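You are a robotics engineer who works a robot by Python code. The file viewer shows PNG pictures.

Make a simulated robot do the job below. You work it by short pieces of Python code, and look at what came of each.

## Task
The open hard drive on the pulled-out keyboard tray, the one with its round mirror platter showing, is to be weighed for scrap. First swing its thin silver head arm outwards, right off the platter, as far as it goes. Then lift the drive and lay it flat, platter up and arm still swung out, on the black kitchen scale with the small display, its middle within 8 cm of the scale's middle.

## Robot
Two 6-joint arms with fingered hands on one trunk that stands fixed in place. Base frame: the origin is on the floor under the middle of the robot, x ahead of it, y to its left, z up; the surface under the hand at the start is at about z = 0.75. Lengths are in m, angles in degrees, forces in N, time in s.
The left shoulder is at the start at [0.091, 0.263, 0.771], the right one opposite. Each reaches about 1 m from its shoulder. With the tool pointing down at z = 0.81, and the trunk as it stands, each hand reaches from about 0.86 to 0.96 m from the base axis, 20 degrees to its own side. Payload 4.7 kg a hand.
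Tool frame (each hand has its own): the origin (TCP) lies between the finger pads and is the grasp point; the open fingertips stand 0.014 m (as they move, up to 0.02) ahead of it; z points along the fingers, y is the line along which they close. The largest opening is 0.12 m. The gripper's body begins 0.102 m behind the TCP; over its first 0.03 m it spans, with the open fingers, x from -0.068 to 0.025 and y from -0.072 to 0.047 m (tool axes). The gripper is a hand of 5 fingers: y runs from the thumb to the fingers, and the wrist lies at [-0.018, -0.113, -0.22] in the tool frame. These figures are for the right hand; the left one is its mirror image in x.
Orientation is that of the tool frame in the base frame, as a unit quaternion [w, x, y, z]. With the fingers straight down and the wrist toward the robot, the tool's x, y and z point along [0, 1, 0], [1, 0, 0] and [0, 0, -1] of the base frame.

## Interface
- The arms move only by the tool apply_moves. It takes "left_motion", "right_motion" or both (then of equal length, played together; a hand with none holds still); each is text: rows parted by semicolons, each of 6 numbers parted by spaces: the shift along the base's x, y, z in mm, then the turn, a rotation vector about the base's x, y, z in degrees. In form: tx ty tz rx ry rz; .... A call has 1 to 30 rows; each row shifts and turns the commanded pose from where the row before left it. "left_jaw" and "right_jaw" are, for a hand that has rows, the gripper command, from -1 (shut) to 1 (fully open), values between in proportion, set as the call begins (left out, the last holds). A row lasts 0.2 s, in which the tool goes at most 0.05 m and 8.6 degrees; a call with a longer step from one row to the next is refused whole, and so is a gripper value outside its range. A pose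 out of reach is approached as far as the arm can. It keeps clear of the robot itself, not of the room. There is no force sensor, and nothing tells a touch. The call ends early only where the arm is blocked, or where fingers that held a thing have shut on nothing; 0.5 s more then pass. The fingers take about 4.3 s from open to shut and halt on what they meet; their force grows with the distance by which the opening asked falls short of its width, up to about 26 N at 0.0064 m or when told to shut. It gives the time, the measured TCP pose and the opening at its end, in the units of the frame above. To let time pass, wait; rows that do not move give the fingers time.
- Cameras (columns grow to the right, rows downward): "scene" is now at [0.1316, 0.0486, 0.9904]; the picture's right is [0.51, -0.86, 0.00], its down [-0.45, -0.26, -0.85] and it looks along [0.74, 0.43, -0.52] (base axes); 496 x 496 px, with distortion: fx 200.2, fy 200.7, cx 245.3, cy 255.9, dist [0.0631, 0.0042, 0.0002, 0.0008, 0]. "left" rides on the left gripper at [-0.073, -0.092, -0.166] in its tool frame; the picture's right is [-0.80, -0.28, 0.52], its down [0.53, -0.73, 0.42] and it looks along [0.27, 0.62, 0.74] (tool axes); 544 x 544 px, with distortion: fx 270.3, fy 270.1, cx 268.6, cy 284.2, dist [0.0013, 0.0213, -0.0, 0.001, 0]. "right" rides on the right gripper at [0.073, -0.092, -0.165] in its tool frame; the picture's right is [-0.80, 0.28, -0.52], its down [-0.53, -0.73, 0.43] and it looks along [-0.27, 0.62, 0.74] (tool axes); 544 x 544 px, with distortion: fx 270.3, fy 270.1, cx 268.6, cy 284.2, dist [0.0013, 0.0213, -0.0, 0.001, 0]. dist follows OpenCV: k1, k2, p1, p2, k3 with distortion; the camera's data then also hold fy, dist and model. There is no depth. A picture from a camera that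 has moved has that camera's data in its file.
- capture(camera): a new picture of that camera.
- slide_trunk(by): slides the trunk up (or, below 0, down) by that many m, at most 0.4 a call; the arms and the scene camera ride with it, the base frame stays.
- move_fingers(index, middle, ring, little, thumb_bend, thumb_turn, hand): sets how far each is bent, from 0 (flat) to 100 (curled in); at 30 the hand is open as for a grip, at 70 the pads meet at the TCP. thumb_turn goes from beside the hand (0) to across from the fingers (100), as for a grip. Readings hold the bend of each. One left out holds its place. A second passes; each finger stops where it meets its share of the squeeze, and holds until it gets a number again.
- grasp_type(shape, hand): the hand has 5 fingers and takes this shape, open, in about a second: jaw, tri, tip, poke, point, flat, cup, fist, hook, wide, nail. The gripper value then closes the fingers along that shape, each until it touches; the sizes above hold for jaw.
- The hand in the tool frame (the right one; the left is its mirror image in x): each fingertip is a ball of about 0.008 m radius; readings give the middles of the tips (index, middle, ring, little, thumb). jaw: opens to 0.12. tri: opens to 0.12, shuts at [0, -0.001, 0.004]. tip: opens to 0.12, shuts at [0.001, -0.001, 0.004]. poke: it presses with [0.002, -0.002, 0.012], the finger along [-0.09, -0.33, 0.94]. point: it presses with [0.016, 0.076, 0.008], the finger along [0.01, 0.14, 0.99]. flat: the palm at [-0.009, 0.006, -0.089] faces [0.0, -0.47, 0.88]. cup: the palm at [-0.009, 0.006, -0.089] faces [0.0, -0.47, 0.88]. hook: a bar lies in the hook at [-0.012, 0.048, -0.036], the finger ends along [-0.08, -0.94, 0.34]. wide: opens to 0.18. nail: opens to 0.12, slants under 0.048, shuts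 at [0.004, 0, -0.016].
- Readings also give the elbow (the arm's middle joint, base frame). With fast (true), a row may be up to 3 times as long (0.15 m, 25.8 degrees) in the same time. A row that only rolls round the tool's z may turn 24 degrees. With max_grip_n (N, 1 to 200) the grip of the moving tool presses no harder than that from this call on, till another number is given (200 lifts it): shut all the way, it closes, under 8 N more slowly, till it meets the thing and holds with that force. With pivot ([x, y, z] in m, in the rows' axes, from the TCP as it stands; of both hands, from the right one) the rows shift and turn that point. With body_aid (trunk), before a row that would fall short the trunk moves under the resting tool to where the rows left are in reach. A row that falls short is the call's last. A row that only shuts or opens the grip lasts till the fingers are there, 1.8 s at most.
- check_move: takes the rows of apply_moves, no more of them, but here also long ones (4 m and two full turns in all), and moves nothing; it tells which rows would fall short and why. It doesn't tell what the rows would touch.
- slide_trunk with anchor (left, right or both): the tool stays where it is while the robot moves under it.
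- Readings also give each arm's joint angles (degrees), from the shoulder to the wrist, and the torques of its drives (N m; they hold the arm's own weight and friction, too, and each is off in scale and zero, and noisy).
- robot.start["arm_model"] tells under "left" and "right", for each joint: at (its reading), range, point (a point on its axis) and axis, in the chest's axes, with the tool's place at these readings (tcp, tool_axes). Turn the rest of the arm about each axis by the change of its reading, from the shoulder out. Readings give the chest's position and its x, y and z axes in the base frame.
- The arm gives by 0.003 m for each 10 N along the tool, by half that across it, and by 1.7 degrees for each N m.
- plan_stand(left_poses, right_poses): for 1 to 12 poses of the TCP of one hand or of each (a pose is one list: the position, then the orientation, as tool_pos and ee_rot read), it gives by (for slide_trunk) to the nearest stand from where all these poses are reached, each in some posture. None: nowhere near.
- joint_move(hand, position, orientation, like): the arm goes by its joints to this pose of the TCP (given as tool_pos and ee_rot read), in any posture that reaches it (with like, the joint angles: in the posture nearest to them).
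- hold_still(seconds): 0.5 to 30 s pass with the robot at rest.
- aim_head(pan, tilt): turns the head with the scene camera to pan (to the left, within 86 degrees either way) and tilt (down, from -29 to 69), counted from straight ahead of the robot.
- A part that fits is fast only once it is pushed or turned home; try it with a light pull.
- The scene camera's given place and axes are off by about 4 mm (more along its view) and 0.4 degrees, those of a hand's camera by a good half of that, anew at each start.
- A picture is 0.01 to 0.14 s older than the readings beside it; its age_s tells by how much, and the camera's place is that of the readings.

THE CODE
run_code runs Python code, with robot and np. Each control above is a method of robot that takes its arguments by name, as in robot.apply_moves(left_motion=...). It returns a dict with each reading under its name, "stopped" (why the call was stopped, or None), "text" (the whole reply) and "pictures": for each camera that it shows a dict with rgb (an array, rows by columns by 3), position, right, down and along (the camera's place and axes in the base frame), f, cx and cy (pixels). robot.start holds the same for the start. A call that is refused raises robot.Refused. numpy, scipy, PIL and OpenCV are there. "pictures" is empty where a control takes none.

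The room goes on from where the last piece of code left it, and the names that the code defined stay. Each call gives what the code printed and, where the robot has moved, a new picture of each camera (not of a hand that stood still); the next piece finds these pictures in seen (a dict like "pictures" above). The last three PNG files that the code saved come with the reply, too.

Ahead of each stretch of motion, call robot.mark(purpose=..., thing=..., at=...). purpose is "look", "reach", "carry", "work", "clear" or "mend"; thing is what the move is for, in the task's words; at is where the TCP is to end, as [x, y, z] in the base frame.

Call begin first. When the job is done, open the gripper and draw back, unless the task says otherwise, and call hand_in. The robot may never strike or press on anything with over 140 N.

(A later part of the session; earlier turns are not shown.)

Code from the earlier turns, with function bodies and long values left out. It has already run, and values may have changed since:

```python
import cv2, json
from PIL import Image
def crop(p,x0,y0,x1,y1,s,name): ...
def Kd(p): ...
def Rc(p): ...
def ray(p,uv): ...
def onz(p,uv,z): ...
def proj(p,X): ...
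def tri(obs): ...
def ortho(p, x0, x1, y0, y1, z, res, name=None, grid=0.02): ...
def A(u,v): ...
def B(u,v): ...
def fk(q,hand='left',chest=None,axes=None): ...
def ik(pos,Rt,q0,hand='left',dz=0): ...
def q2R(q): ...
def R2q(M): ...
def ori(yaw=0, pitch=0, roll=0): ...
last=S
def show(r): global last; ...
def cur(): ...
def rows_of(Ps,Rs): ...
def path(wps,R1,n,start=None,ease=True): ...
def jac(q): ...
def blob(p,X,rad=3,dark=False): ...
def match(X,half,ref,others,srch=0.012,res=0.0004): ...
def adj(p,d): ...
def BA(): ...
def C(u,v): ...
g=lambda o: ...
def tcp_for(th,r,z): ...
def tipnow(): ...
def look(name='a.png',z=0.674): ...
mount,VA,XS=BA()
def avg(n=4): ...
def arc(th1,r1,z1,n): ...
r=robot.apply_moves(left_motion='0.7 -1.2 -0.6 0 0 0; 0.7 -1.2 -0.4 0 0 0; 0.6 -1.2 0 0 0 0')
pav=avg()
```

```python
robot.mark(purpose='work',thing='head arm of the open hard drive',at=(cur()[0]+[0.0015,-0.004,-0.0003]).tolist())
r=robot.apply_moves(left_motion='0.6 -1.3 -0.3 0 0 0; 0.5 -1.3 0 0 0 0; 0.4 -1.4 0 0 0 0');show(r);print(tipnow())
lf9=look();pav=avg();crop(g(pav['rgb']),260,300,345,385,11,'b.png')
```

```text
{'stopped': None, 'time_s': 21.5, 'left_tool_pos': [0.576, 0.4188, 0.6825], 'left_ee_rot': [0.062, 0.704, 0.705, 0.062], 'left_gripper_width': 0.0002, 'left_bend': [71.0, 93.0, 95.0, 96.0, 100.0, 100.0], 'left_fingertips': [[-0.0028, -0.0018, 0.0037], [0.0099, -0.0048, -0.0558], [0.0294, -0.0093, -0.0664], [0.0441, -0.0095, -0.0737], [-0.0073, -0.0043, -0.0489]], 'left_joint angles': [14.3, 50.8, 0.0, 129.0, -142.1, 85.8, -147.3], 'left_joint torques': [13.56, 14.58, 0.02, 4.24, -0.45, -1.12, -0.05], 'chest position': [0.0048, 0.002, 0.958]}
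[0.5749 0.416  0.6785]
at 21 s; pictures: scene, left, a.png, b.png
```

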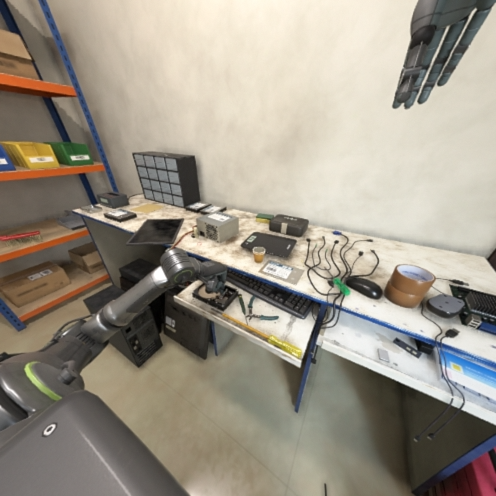

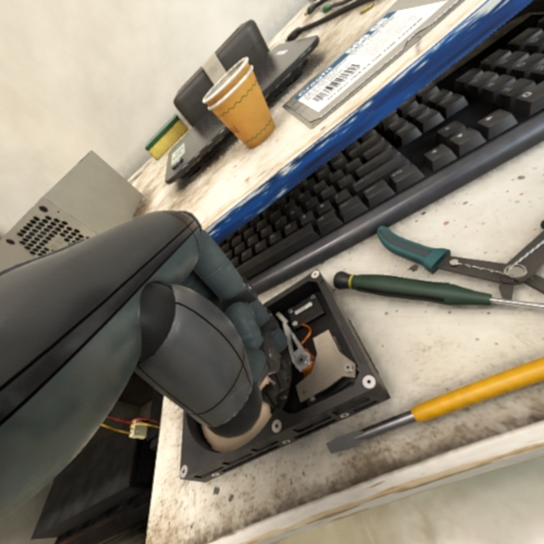

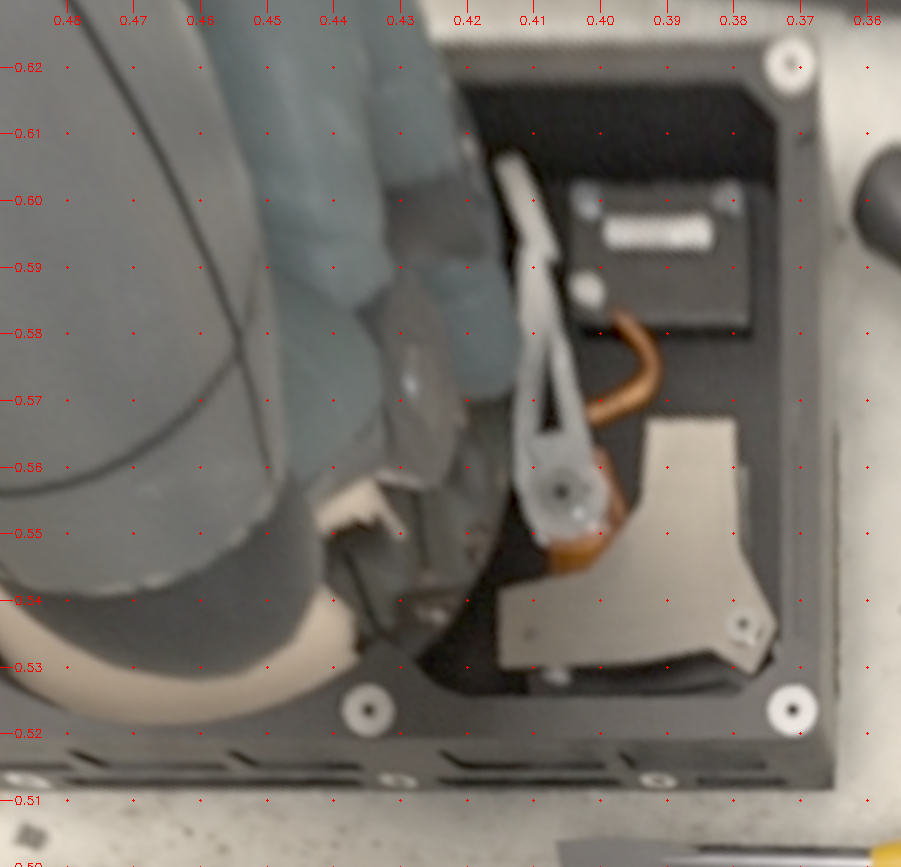

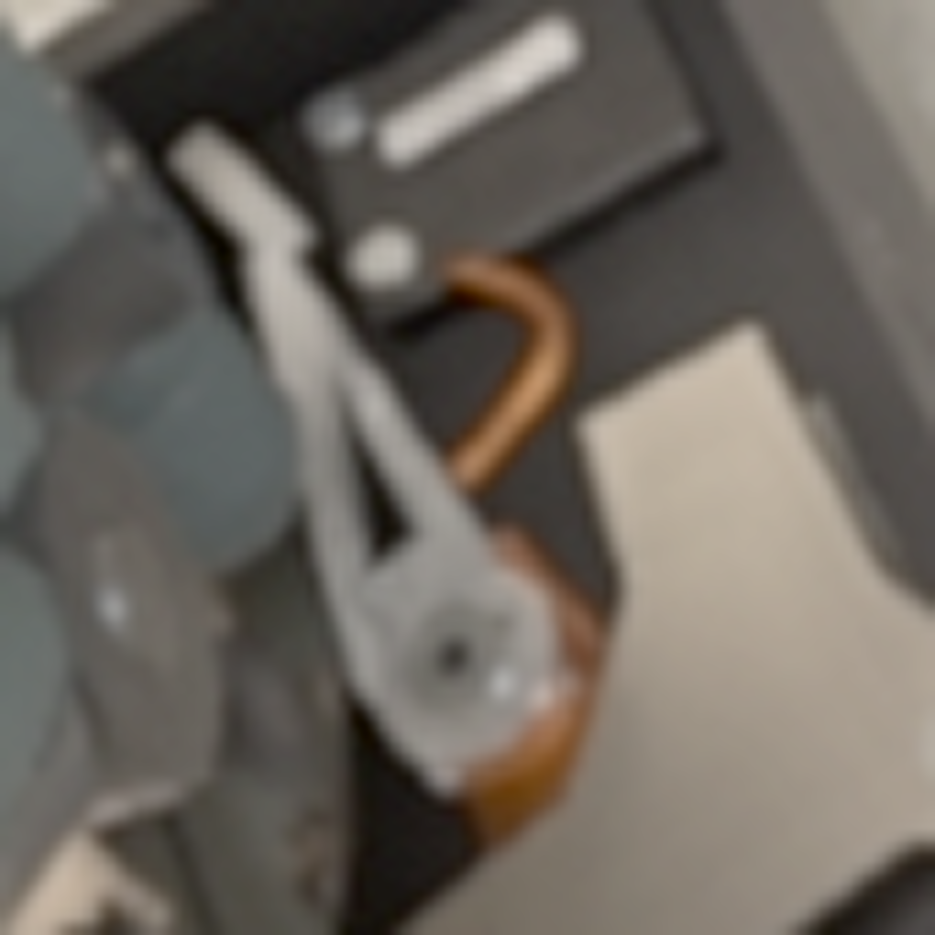

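```python
robot.mark(purpose='work',thing='head arm of the open hard drive',at=(cur()[0]+[0.001,-0.003,-0.0006]).tolist())
r=robot.apply_moves(left_motion='0.4 -1 -0.4 0 0 0; 0.3 -1 -0.2 0 0 0; 0.3 -1 0 0 0 0');show(r);print(tipnow())
lf10=look();pav=avg();crop(g(pav['rgb']),260,300,345,385,11,'b.png')
```

```text
{'stopped': None, 'time_s': 22.7, 'left_tool_pos': [0.5787, 0.4153, 0.6818], 'left_ee_rot': [0.062, 0.704, 0.705, 0.062], 'left_gripper_width': 0.0002, 'left_bend': [71.0, 93.0, 95.0, 96.0, 100.0, 100.0], 'left_fingertips': [[-0.0028, -0.0018, 0.0037], [0.0099, -0.0048, -0.0558], [0.0294, -0.0093, -0.0664], [0.0441, -0.0095, -0.0737], [-0.0073, -0.0043, -0.0489]], 'left_joint angles': [14.6, 49.9, 0.0, 129.0, -142.6, 86.3, -147.7], 'left_joint torques': [12.69, 13.44, 0.08, 4.61, 0.08, -0.94, 0.01], 'chest position': [0.0049, 0.002, 0.958]}
[0.5776 0.4125 0.6778]
at 23 s; pictures: scene, left, a.png, b.png
```

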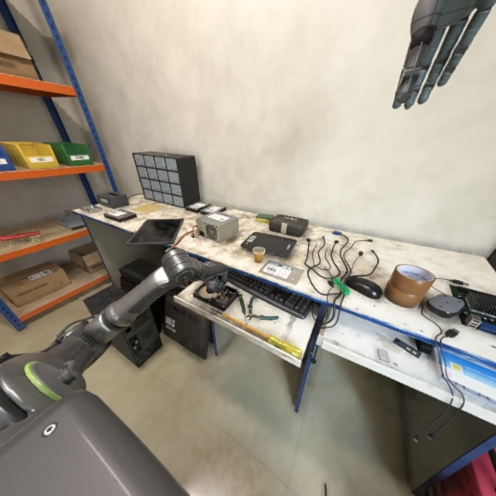

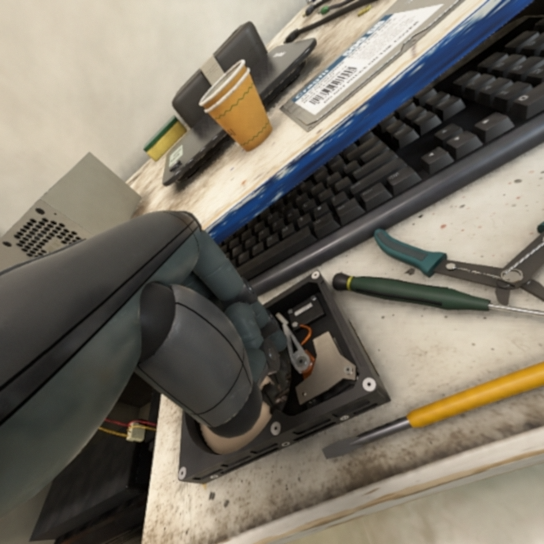

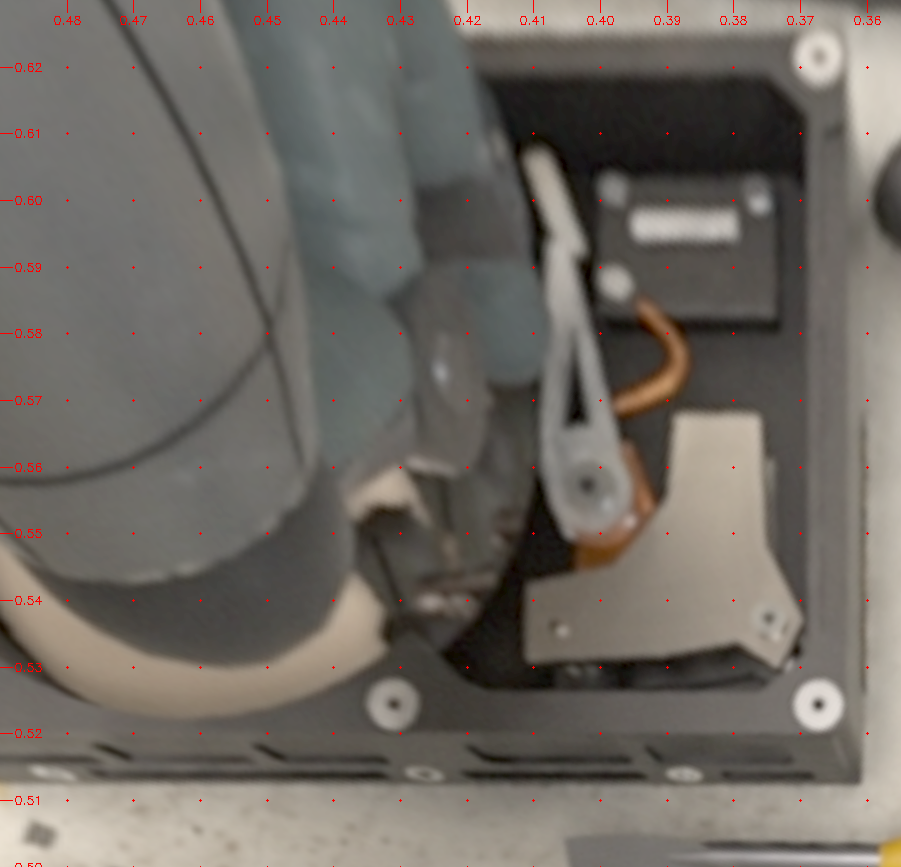

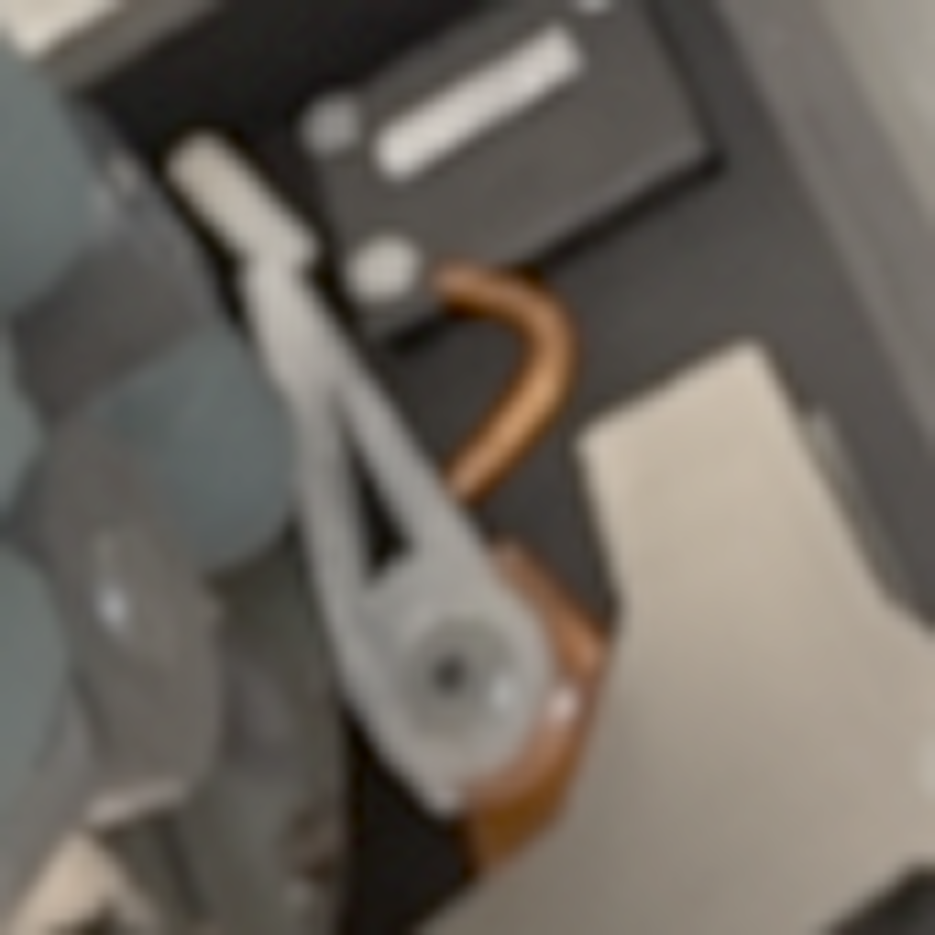

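```python
def sideview(p,y,x0,x1,z0,z1,res,name):
    zs=np.arange(z1,z0,-res);xs=np.arange(x0,x1,res);ZZ,XX=np.meshgrid(zs,xs,indexing='ij')
    uv=proj(p,np.c_[XX.ravel(),np.full(ZZ.size,y),ZZ.ravel()]).reshape(*ZZ.shape,2).astype(np.float32)
    return cv2.remap(p['rgb'],uv[...,0],uv[...,1],cv2.INTER_CUBIC)
im=g(sideview(VA['sc'],0.4133-0.007,0.3025-0.12,0.3025+0.12,0.9216-0.04,0.9216+0.16,0.00025,''))
for yy in np.arange(-.12,.121,.02):
    for zz in np.arange(-.04,.161,.02):
        cv2.circle(im,(int((yy+.12)/.00025),int((.16-zz)/.00025)),2,(255,0,0),-1)
    cv2.putText(im,'%.2f'%yy,(int((yy+.12)/.00025)-15,20),0,.4,(255,0,0))
for zz in np.arange(-.04,.161,.02):cv2.putText(im,'%.2f'%zz,(2,int((.16-zz)/.00025)),0,.4,(255,0,0))
Image.fromarray(im).save('a.png')
L10=adj(lf10,mount[0])
ims=[ortho(p,0.45,0.68,0.33,0.58,0.667,0.0005,grid=0.02) for p in (VA['lf'],VA['lf1'],VA['lf2'],L10)]
Image.fromarray(np.vstack([np.hstack(ims[:2]),np.hstack(ims[2:])])).save('b.png')
```

```text
at 23 s; pictures: a.png, b.png
```

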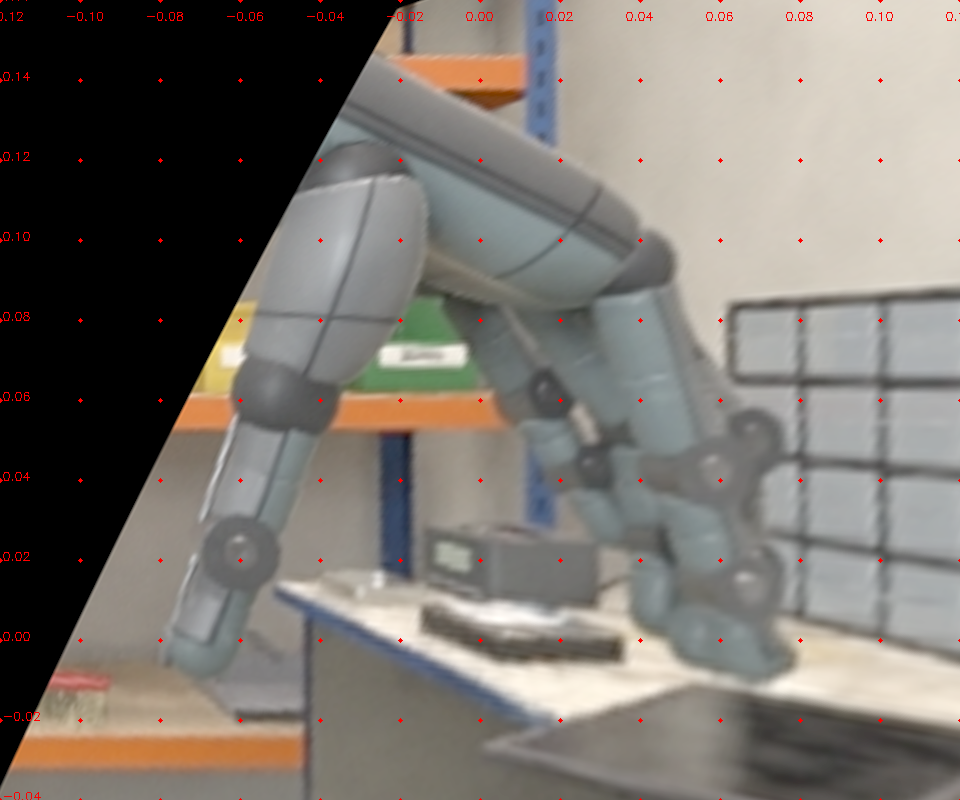

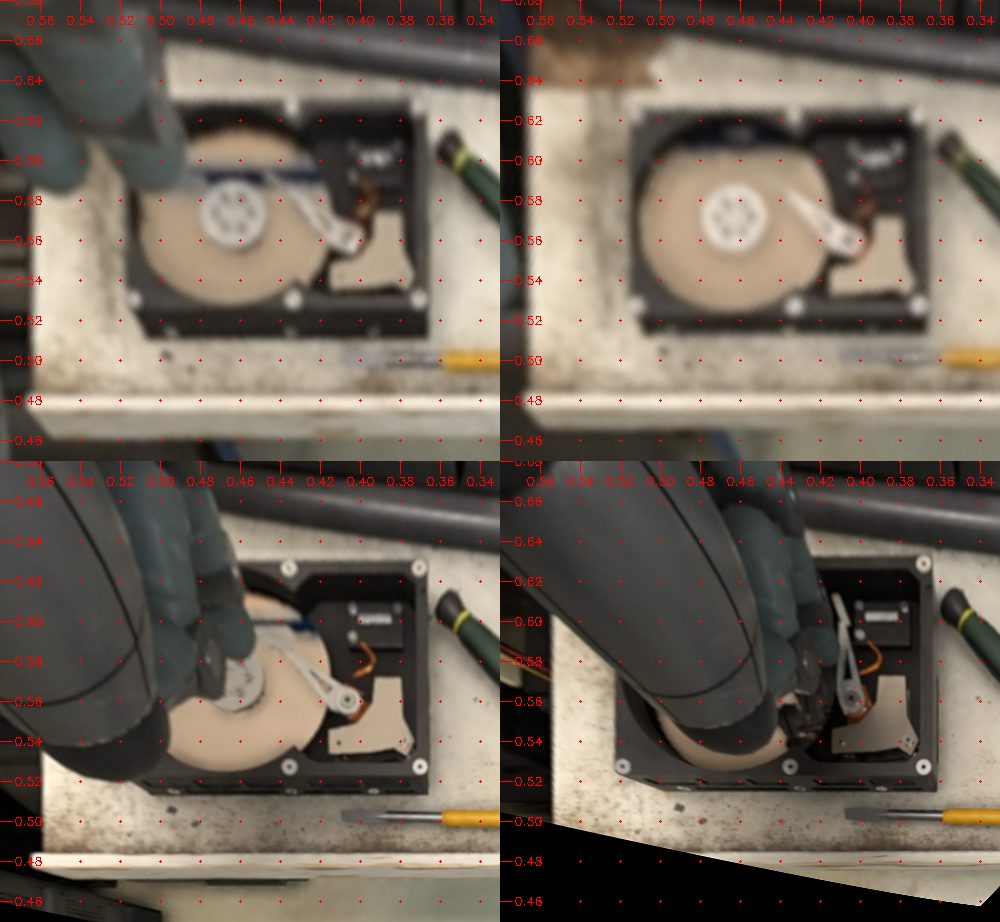

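```python
t=np.array([0.554,0.4345,0.722])
robot.mark(purpose='clear',thing='head arm of the open hard drive',at=t.tolist())
p0,_=cur()
r=robot.apply_moves(left_motion=path([p0+[-0.002,0.005,0.005],p0+[-0.008,0.011,0.02],t],ori(0,6),7));show(r)
lf11=robot.capture(camera='left')['pictures']['left']
robot.mark(purpose='reach',thing='open hard drive',at=[0.566,0.4345,0.675])
r=robot.grasp_type(shape='jaw',hand='left');show(r)
lf12=robot.capture(camera='left')['pictures']['left']
Image.fromarray(g(ortho(adj(lf12,mount[0]),0.47,0.66,0.34,0.54,0.6805,0.0002,grid=0.01))).save('a.png')
Image.fromarray(g(ortho(adj(lf12,mount[0]),0.62,0.78,0.25,0.50,0.7515,0.00025,grid=0.01))).save('b.png')
```

```text
{'stopped': None, 'time_s': 24.6, 'left_tool_pos': [0.5536, 0.4345, 0.7208], 'left_ee_rot': [0.038, 0.706, 0.706, 0.036], 'left_gripper_width': 0.0002, 'left_bend': [71.0, 93.0, 95.0, 96.0, 100.0, 100.0], 'left_fingertips': [[-0.0028, -0.0004, 0.0029], [0.0099, -0.0048, -0.0558], [0.0294, -0.0093, -0.0664], [0.0441, -0.0095, -0.0737], [-0.0073, -0.0043, -0.0489]], 'left_joint angles': [16.2, 61.1, 0.0, 130.4, -131.3, 87.2, -141.2], 'left_joint torques': [13.16, 16.86, -0.12, 2.7, -0.58, -1.05, -0.05], 'chest position': [0.0049, 0.0021, 0.958]}
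{'stopped': None, 'time_s': 25.5, 'left_tool_pos': [0.5538, 0.4344, 0.7205], 'left_ee_rot': [0.038, 0.706, 0.706, 0.035], 'left_gripper_width': 0.1124, 'left_bend': [33.0, 32.0, 37.0, 41.0, 34.0, 98.0], 'left_fingertips': [[-0.0051, 0.0606, 0.0057], [0.0136, 0.0658, 0.0047], [0.0326, 0.0583, 0.0016], [0.0522, 0.0566, -0.0167], [-0.0005, -0.0633, 0.0043]], 'left_joint angles': [16.2, 61.1, 0.0, 130.4, -131.3, 87.2, -141.3], 'left_joint torques': [13.63, 17.58, -0.05, 3.39, -0.7, -1.19, 0.0], 'chest position': [0.005, 0.0021, 0.958]}
at 26 s; pictures: scene, left, a.png, b.png
```

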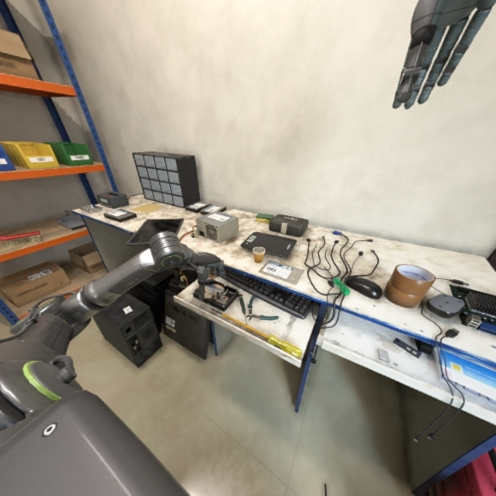

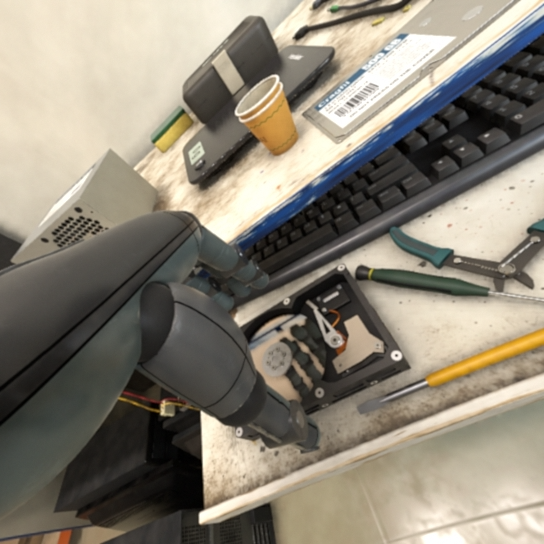

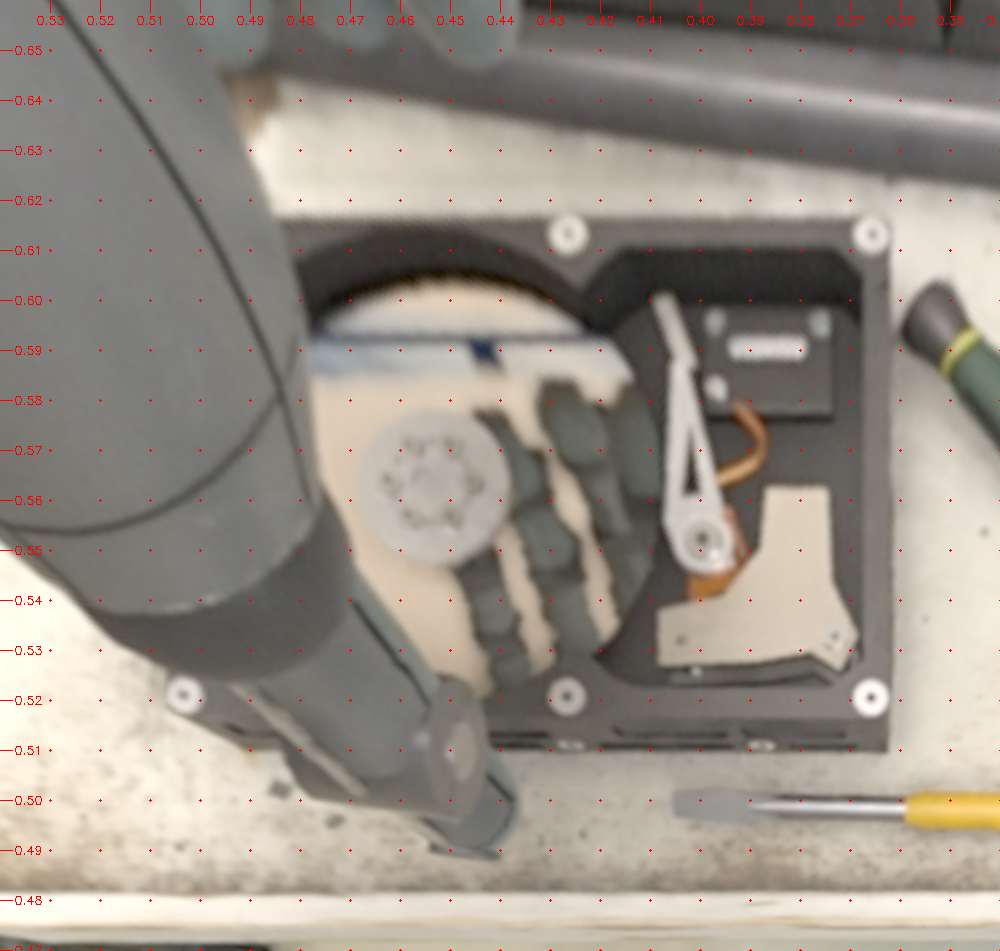

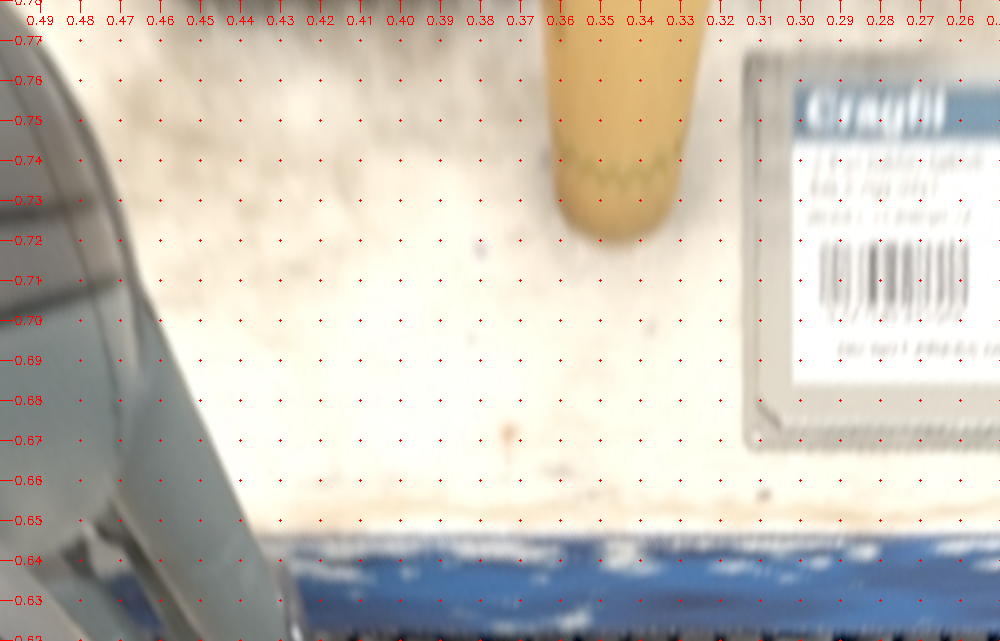

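```python
robot.mark(purpose='reach',thing='open hard drive',at=[0.5655,0.434,0.676])
p0,R0=cur()
Ps=[p0,[0.557,0.4343,0.718],[0.561,0.4342,0.712],[0.564,0.434,0.705],[0.5652,0.434,0.698],[0.5655,0.434,0.692],[0.5655,0.434,0.686],[0.5655,0.434,0.681],[0.5655,0.434,0.6775],[0.5655,0.434,0.676]]
Rs=[R0]+[ori(0,a) for a in [6,6,6,5.7,5.2,4.5,3.6,2.9,2.5]]
r=robot.apply_moves(left_motion=rows_of(np.array(Ps),Rs),left_jaw=0.92);show(r)
lf13=avg();crop(g(lf13['rgb']),180,220,430,500,4,'a.png')
s_=robot.capture(camera='scene')['pictures']['scene'];crop(g(s_['rgb']),175,250,255,320,12,'b.png')
p,M=cur();print(p+np.array(last['left_fingertips'])@M.T)
```

```text
{'stopped': None, 'time_s': 27.8, 'left_tool_pos': [0.5641, 0.4327, 0.6758], 'left_ee_rot': [0.015, 0.707, 0.707, 0.016], 'left_gripper_width': 0.1149, 'left_bend': [32.0, 31.0, 32.0, 34.0, 31.0, 97.0], 'left_fingertips': [[-0.0067, 0.0661, 0.0049], [0.0123, 0.0663, 0.0046], [0.0327, 0.0663, 0.001], [0.0514, 0.0632, -0.0193], [0.0, -0.0674, 0.0028]], 'left_joint angles': [16.1, 53.1, 0.0, 125.9, -135.5, 90.6, -148.2], 'left_joint torques': [14.34, 15.76, 0.03, 4.09, -0.58, -1.06, -0.06], 'chest position': [0.0051, 0.002, 0.958]}
[[0.6304 0.426  0.6738]
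 [0.6305 0.445  0.6741]
 [0.6304 0.4654 0.6778]
 [0.6264 0.4841 0.6979]
 [0.4969 0.4327 0.67  ]]
at 28 s; pictures: scene, left, a.png, b.png
```

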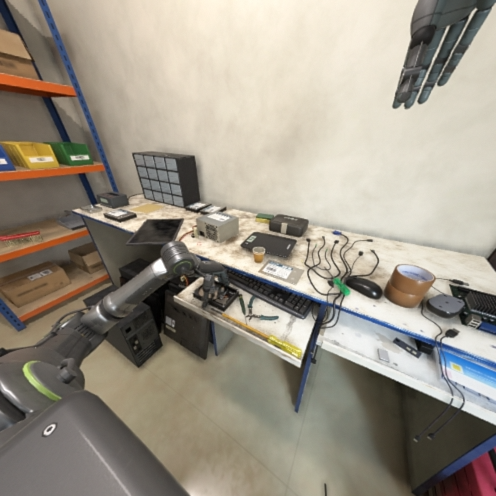

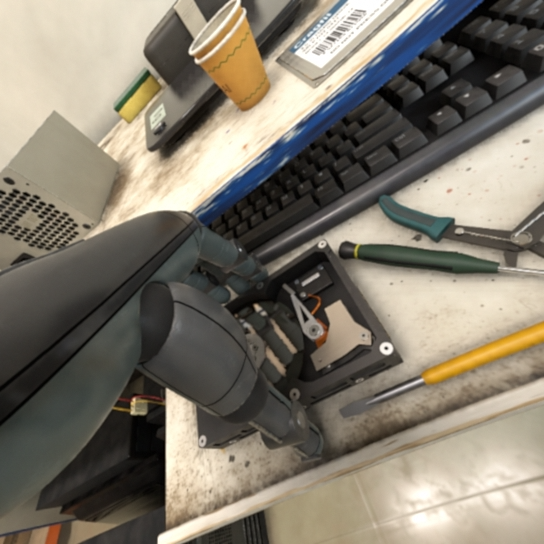

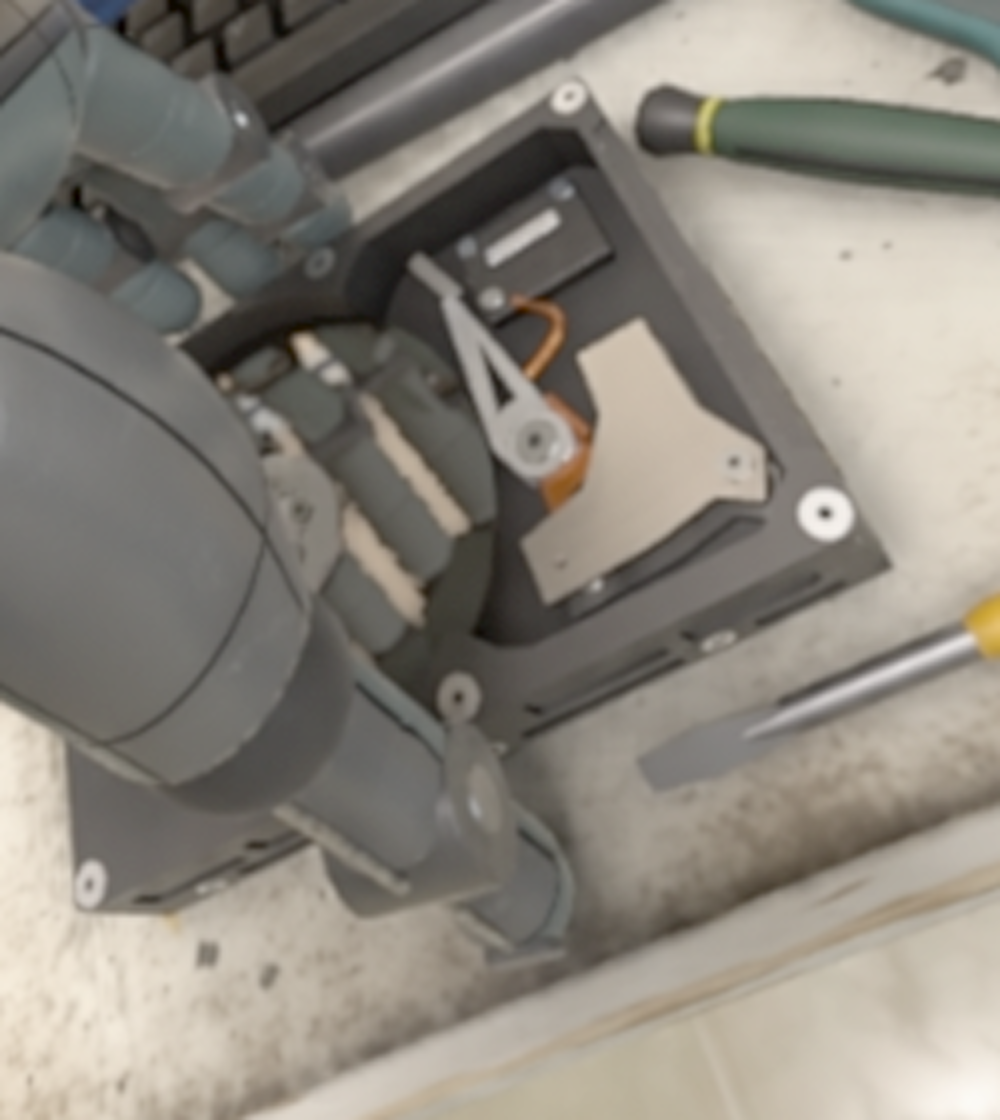

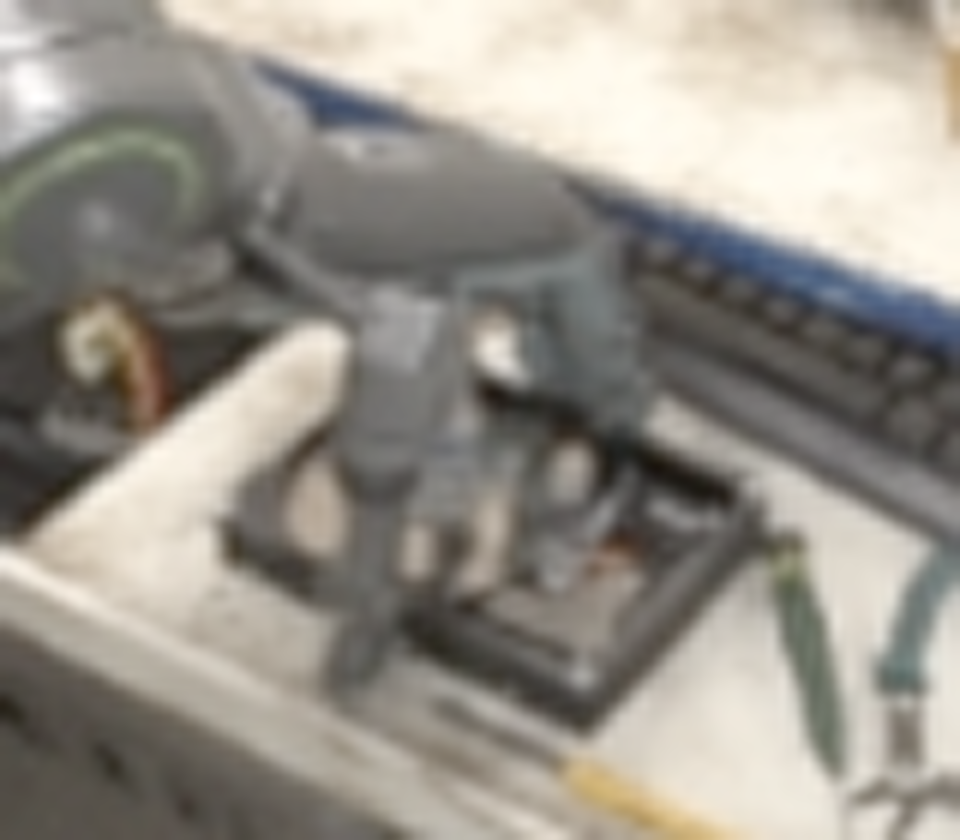

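```python
robot.mark(purpose='reach',thing='open hard drive',at=[0.566,0.4345,0.6735])
r=robot.apply_moves(left_motion='1.2 1 -1.5 0 0.6 0; 0.8 0.6 -0.8 0 0.4 0; '+'; '.join(['0 0 0 0 0 0']*7),left_jaw=-1);show(r);print(r['text'][:200])
lf14=avg();crop(g(lf14['rgb']),180,220,430,500,4,'a.png')
p,M=cur();print(p+np.array(last['left_fingertips'])@M.T)
Pg,Rg=cur()
Image.fromarray(g(ortho(adj(lf14,mount[0]),0.47,0.66,0.34,0.54,0.6805,0.0002,grid=0.01))).save('b.png')
ims=[ortho(p,0.68,1.04,0.2,0.58,0.769,0.0008,grid=0.04) for p in (VA['lf'],VA['lf1'],VA['rt'],VA['rt1'])]
Image.fromarray(np.vstack([np.hstack(ims[:2]),np.hstack(ims[2:])])).save('c.png')
```

```text
{'stopped': None, 'time_s': 29.6, 'left_tool_pos': [0.5663, 0.4339, 0.6741], 'left_ee_rot': [0.008, 0.708, 0.706, 0.01], 'left_gripper_width': 0.0925, 'left_bend': [37.0, 37.0, 37.0, 42.0, 43.0, 98.0], 'left_fingertips': [[-0.0079, 0.0571, 0.0047], [0.013, 0.0575, 0.0054], [0.0331, 0.0582, -0.0001], [0.0507, 0.0539, -0.0162], [-0.001, -0.0563, 0.003]], 'left_joint angles': [16.6, 52.9, 0.0, 124.8, -134.9, 91.2, -149.1], 'left_joint torques': [14.51, 17.03, -0.06, 4.75, -0.71, -1.27, 0.01], 'chest position': [0.0051, 0.002, 0.958]}
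time_s: 29.6
left_tool_pos: [0.5663, 0.4339, 0.6741]
left_ee_rot: [0.008, 0.708, 0.706, 0.01]
left_gripper_width: 0.0925
left_shape: jaw
left_bend: [37.0, 37.0, 37.0, 42.0, 43.0, 98.0]
left_fingertips
[[0.6235 0.4258 0.6708]
 [0.624  0.4468 0.6702]
 [0.6246 0.4668 0.6758]
 [0.6199 0.4844 0.6918]
 [0.5101 0.4331 0.6697]]
at 30 s; pictures: scene, left, a.png, b.png, c.png
```

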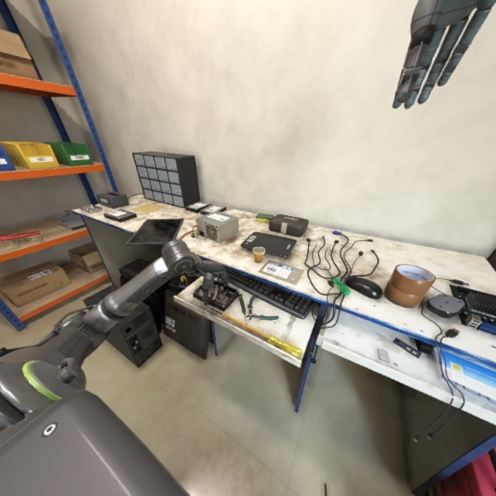

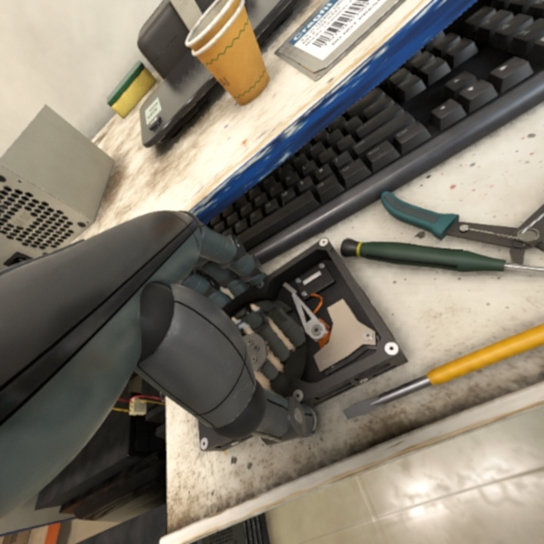

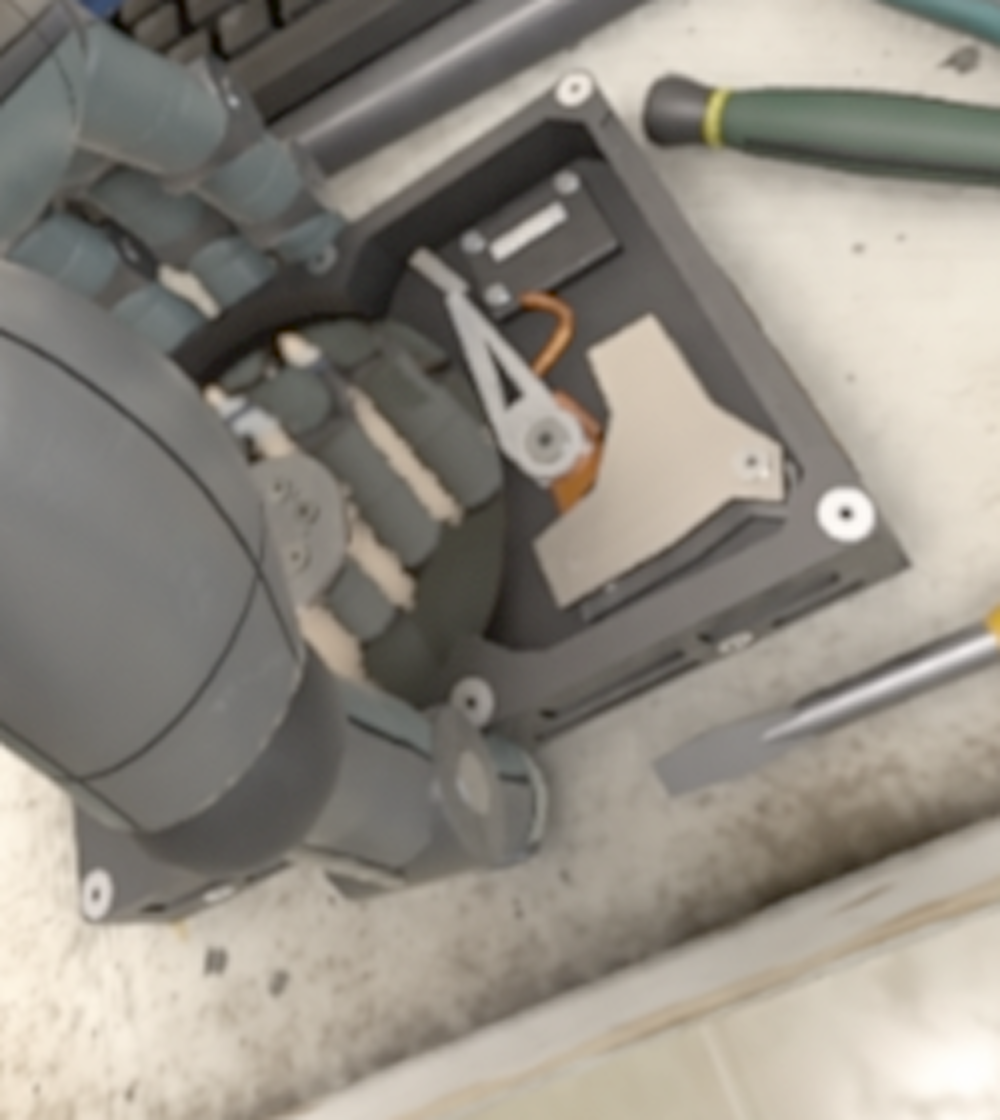

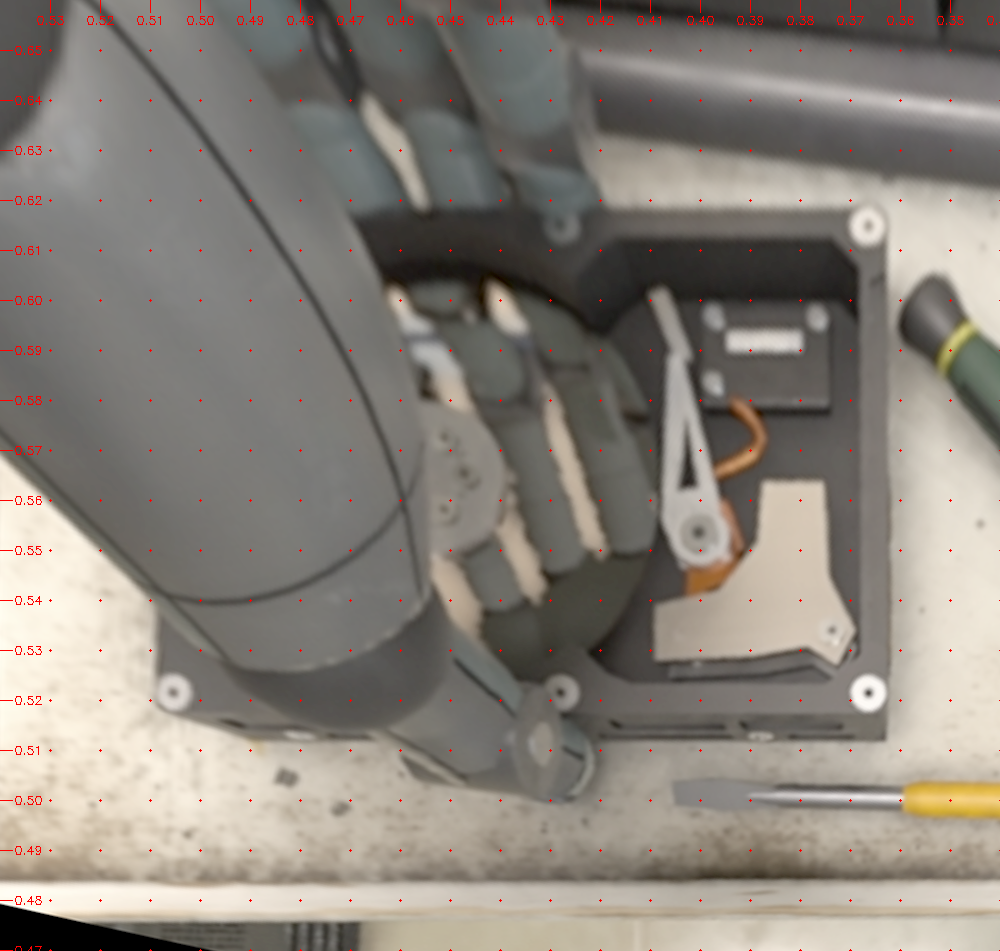

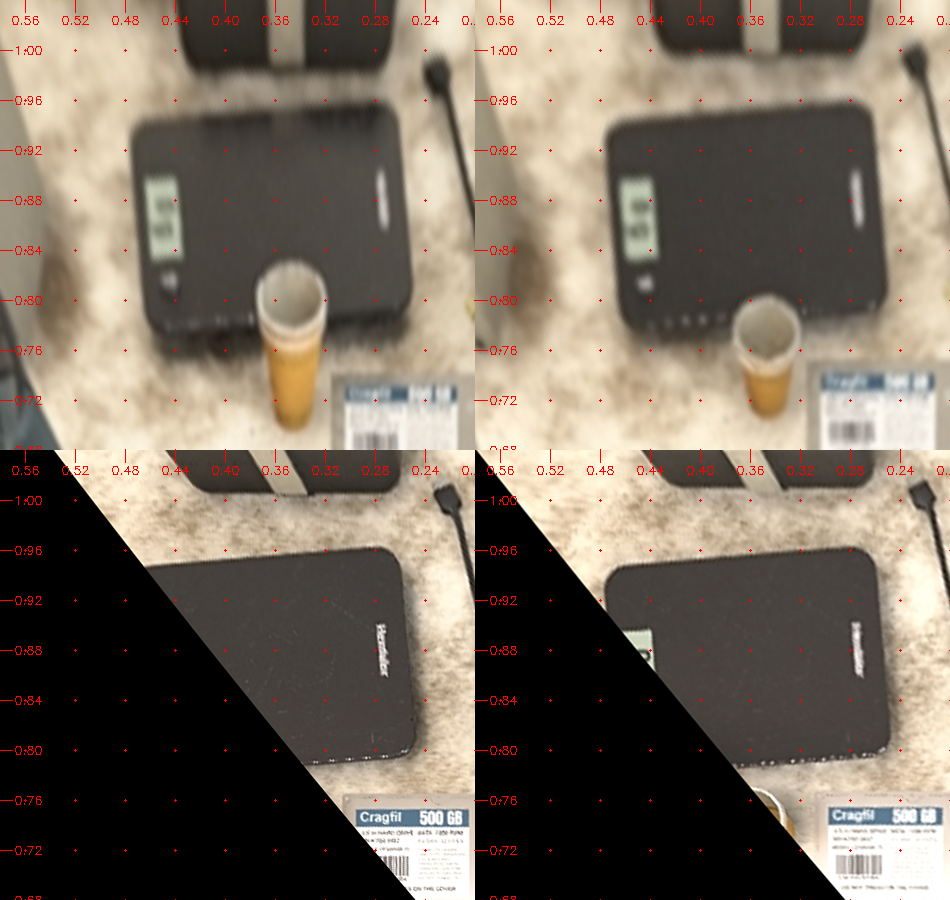

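```python
place=np.array([0.869,0.345,0.7875])
robot.mark(purpose='carry',thing='open hard drive',at=place.tolist())
r=robot.apply_moves(left_motion='-0.5 0 2 0 0 0; -2 0 3.5 0 0 0; -3.5 0 5 0 0 0; -4 0 8 0 0 0; -3 0 12 0 0 0; -1 0 14 0 0 0; 0 0 12 0 0 0; 0 0 7 0 0 0');show(r)
lf15=avg();crop(g(lf15['rgb']),180,220,430,500,4,'a.png')
Rpl=ori(5,1.5)
rows=path([[0.56,0.432,0.795],[0.61,0.42,0.848],[0.70,0.395,0.86],[0.81,0.362,0.856],[0.86,0.347,0.83],[0.869,0.345,0.80]],Rpl,24)
print(robot.check_move(left_motion=rows+'; 0 0 -14 0 0 0')['text'])
```

```text
{'stopped': None, 'time_s': 31.6, 'left_tool_pos': [0.5527, 0.4337, 0.7368], 'left_ee_rot': [0.008, 0.708, 0.706, 0.011], 'left_gripper_width': 0.0932, 'left_bend': [37.0, 37.0, 37.0, 42.0, 43.0, 99.0], 'left_fingertips': [[-0.0079, 0.0571, 0.0047], [0.013, 0.0575, 0.0054], [0.0322, 0.0581, -0.0003], [0.0507, 0.0539, -0.0162], [0.0003, -0.0563, 0.0041]], 'left_joint angles': [21.0, 61.3, 0.0, 128.5, -126.2, 93.8, -141.8], 'left_joint torques': [16.49, 18.32, -0.02, 3.38, -0.74, -1.36, 0.04], 'chest position': [0.0045, 0.0021, 0.9596]}
every row is in reach
left fingertips at the last pose, as now bent (base frame): [[0.927, 0.344, 0.783], [0.926, 0.364, 0.783], [0.924, 0.383, 0.788], [0.918, 0.401, 0.804], [0.813, 0.341, 0.781]]
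at 32 s; pictures: scene, left, a.png
```

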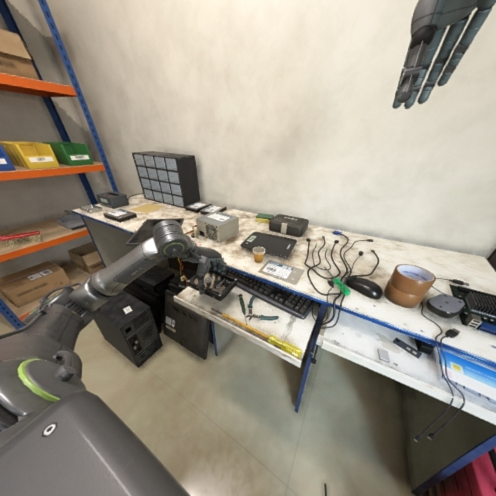

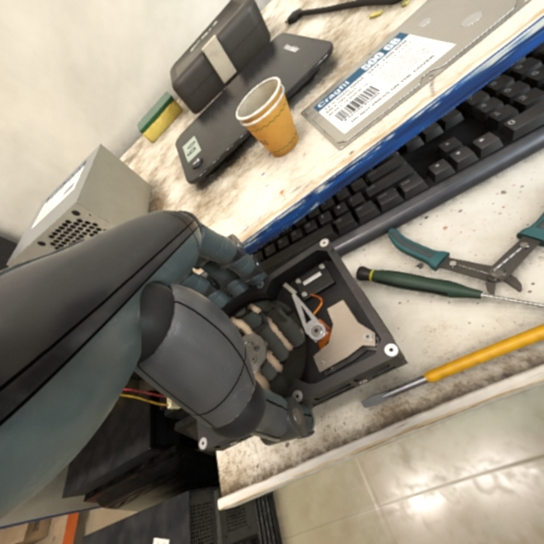

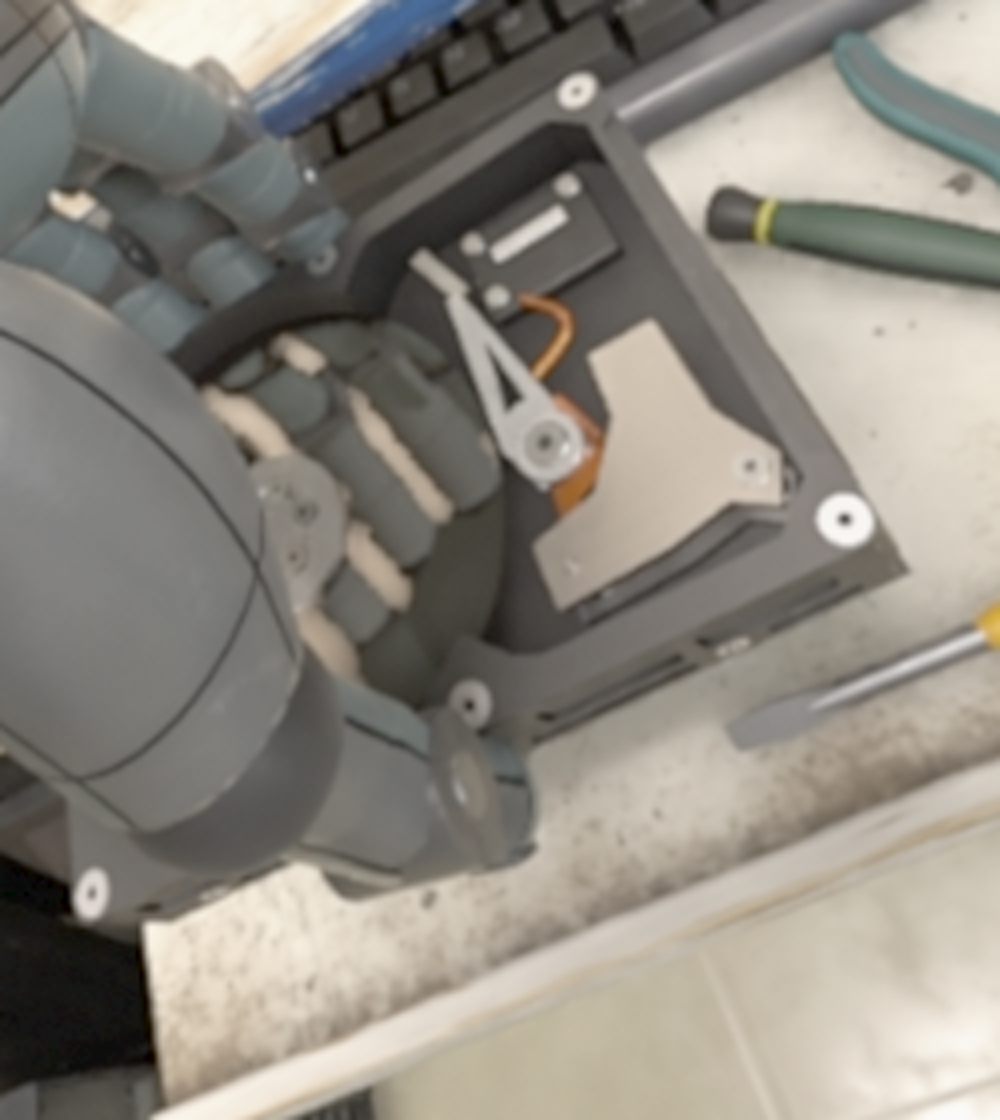

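```python
robot.mark(purpose='carry',thing='open hard drive',at=place.tolist())
r=robot.apply_moves(left_motion=rows);show(r)
lf16=avg();crop(g(lf16['rgb']),160,180,480,520,3,'a.png')
rt3=robot.capture(camera='right')['pictures']['right']
s_=robot.capture(camera='scene')['pictures']['scene'];crop(g(s_['rgb']),225,200,315,280,11,'b.png')
Image.fromarray(g(ortho(adj(lf16,mount[0]),0.70,1.0,0.2,0.5,0.769,0.0003,grid=0.02))).save('c.png')
```

```text
{'stopped': None, 'time_s': 37.1, 'left_tool_pos': [0.8698, 0.3448, 0.8004], 'left_ee_rot': [0.009, 0.675, 0.738, 0.01], 'left_gripper_width': 0.0932, 'left_bend': [37.0, 37.0, 37.0, 42.0, 43.0, 99.0], 'left_fingertips': [[-0.0079, 0.0571, 0.0047], [0.013, 0.0575, 0.0054], [0.0333, 0.0581, -0.0001], [0.0507, 0.0539, -0.0162], [0.0003, -0.0563, 0.0041]], 'left_joint angles': [62.3, 27.0, 0.0, 68.5, -160.9, 92.3, -168.4], 'left_joint torques': [32.67, 11.67, -0.04, 9.79, -0.22, -1.82, 0.05], 'chest position': [0.0052, 0.0017, 0.9588]}
at 37 s; pictures: scene, left, a.png, b.png, c.png
```

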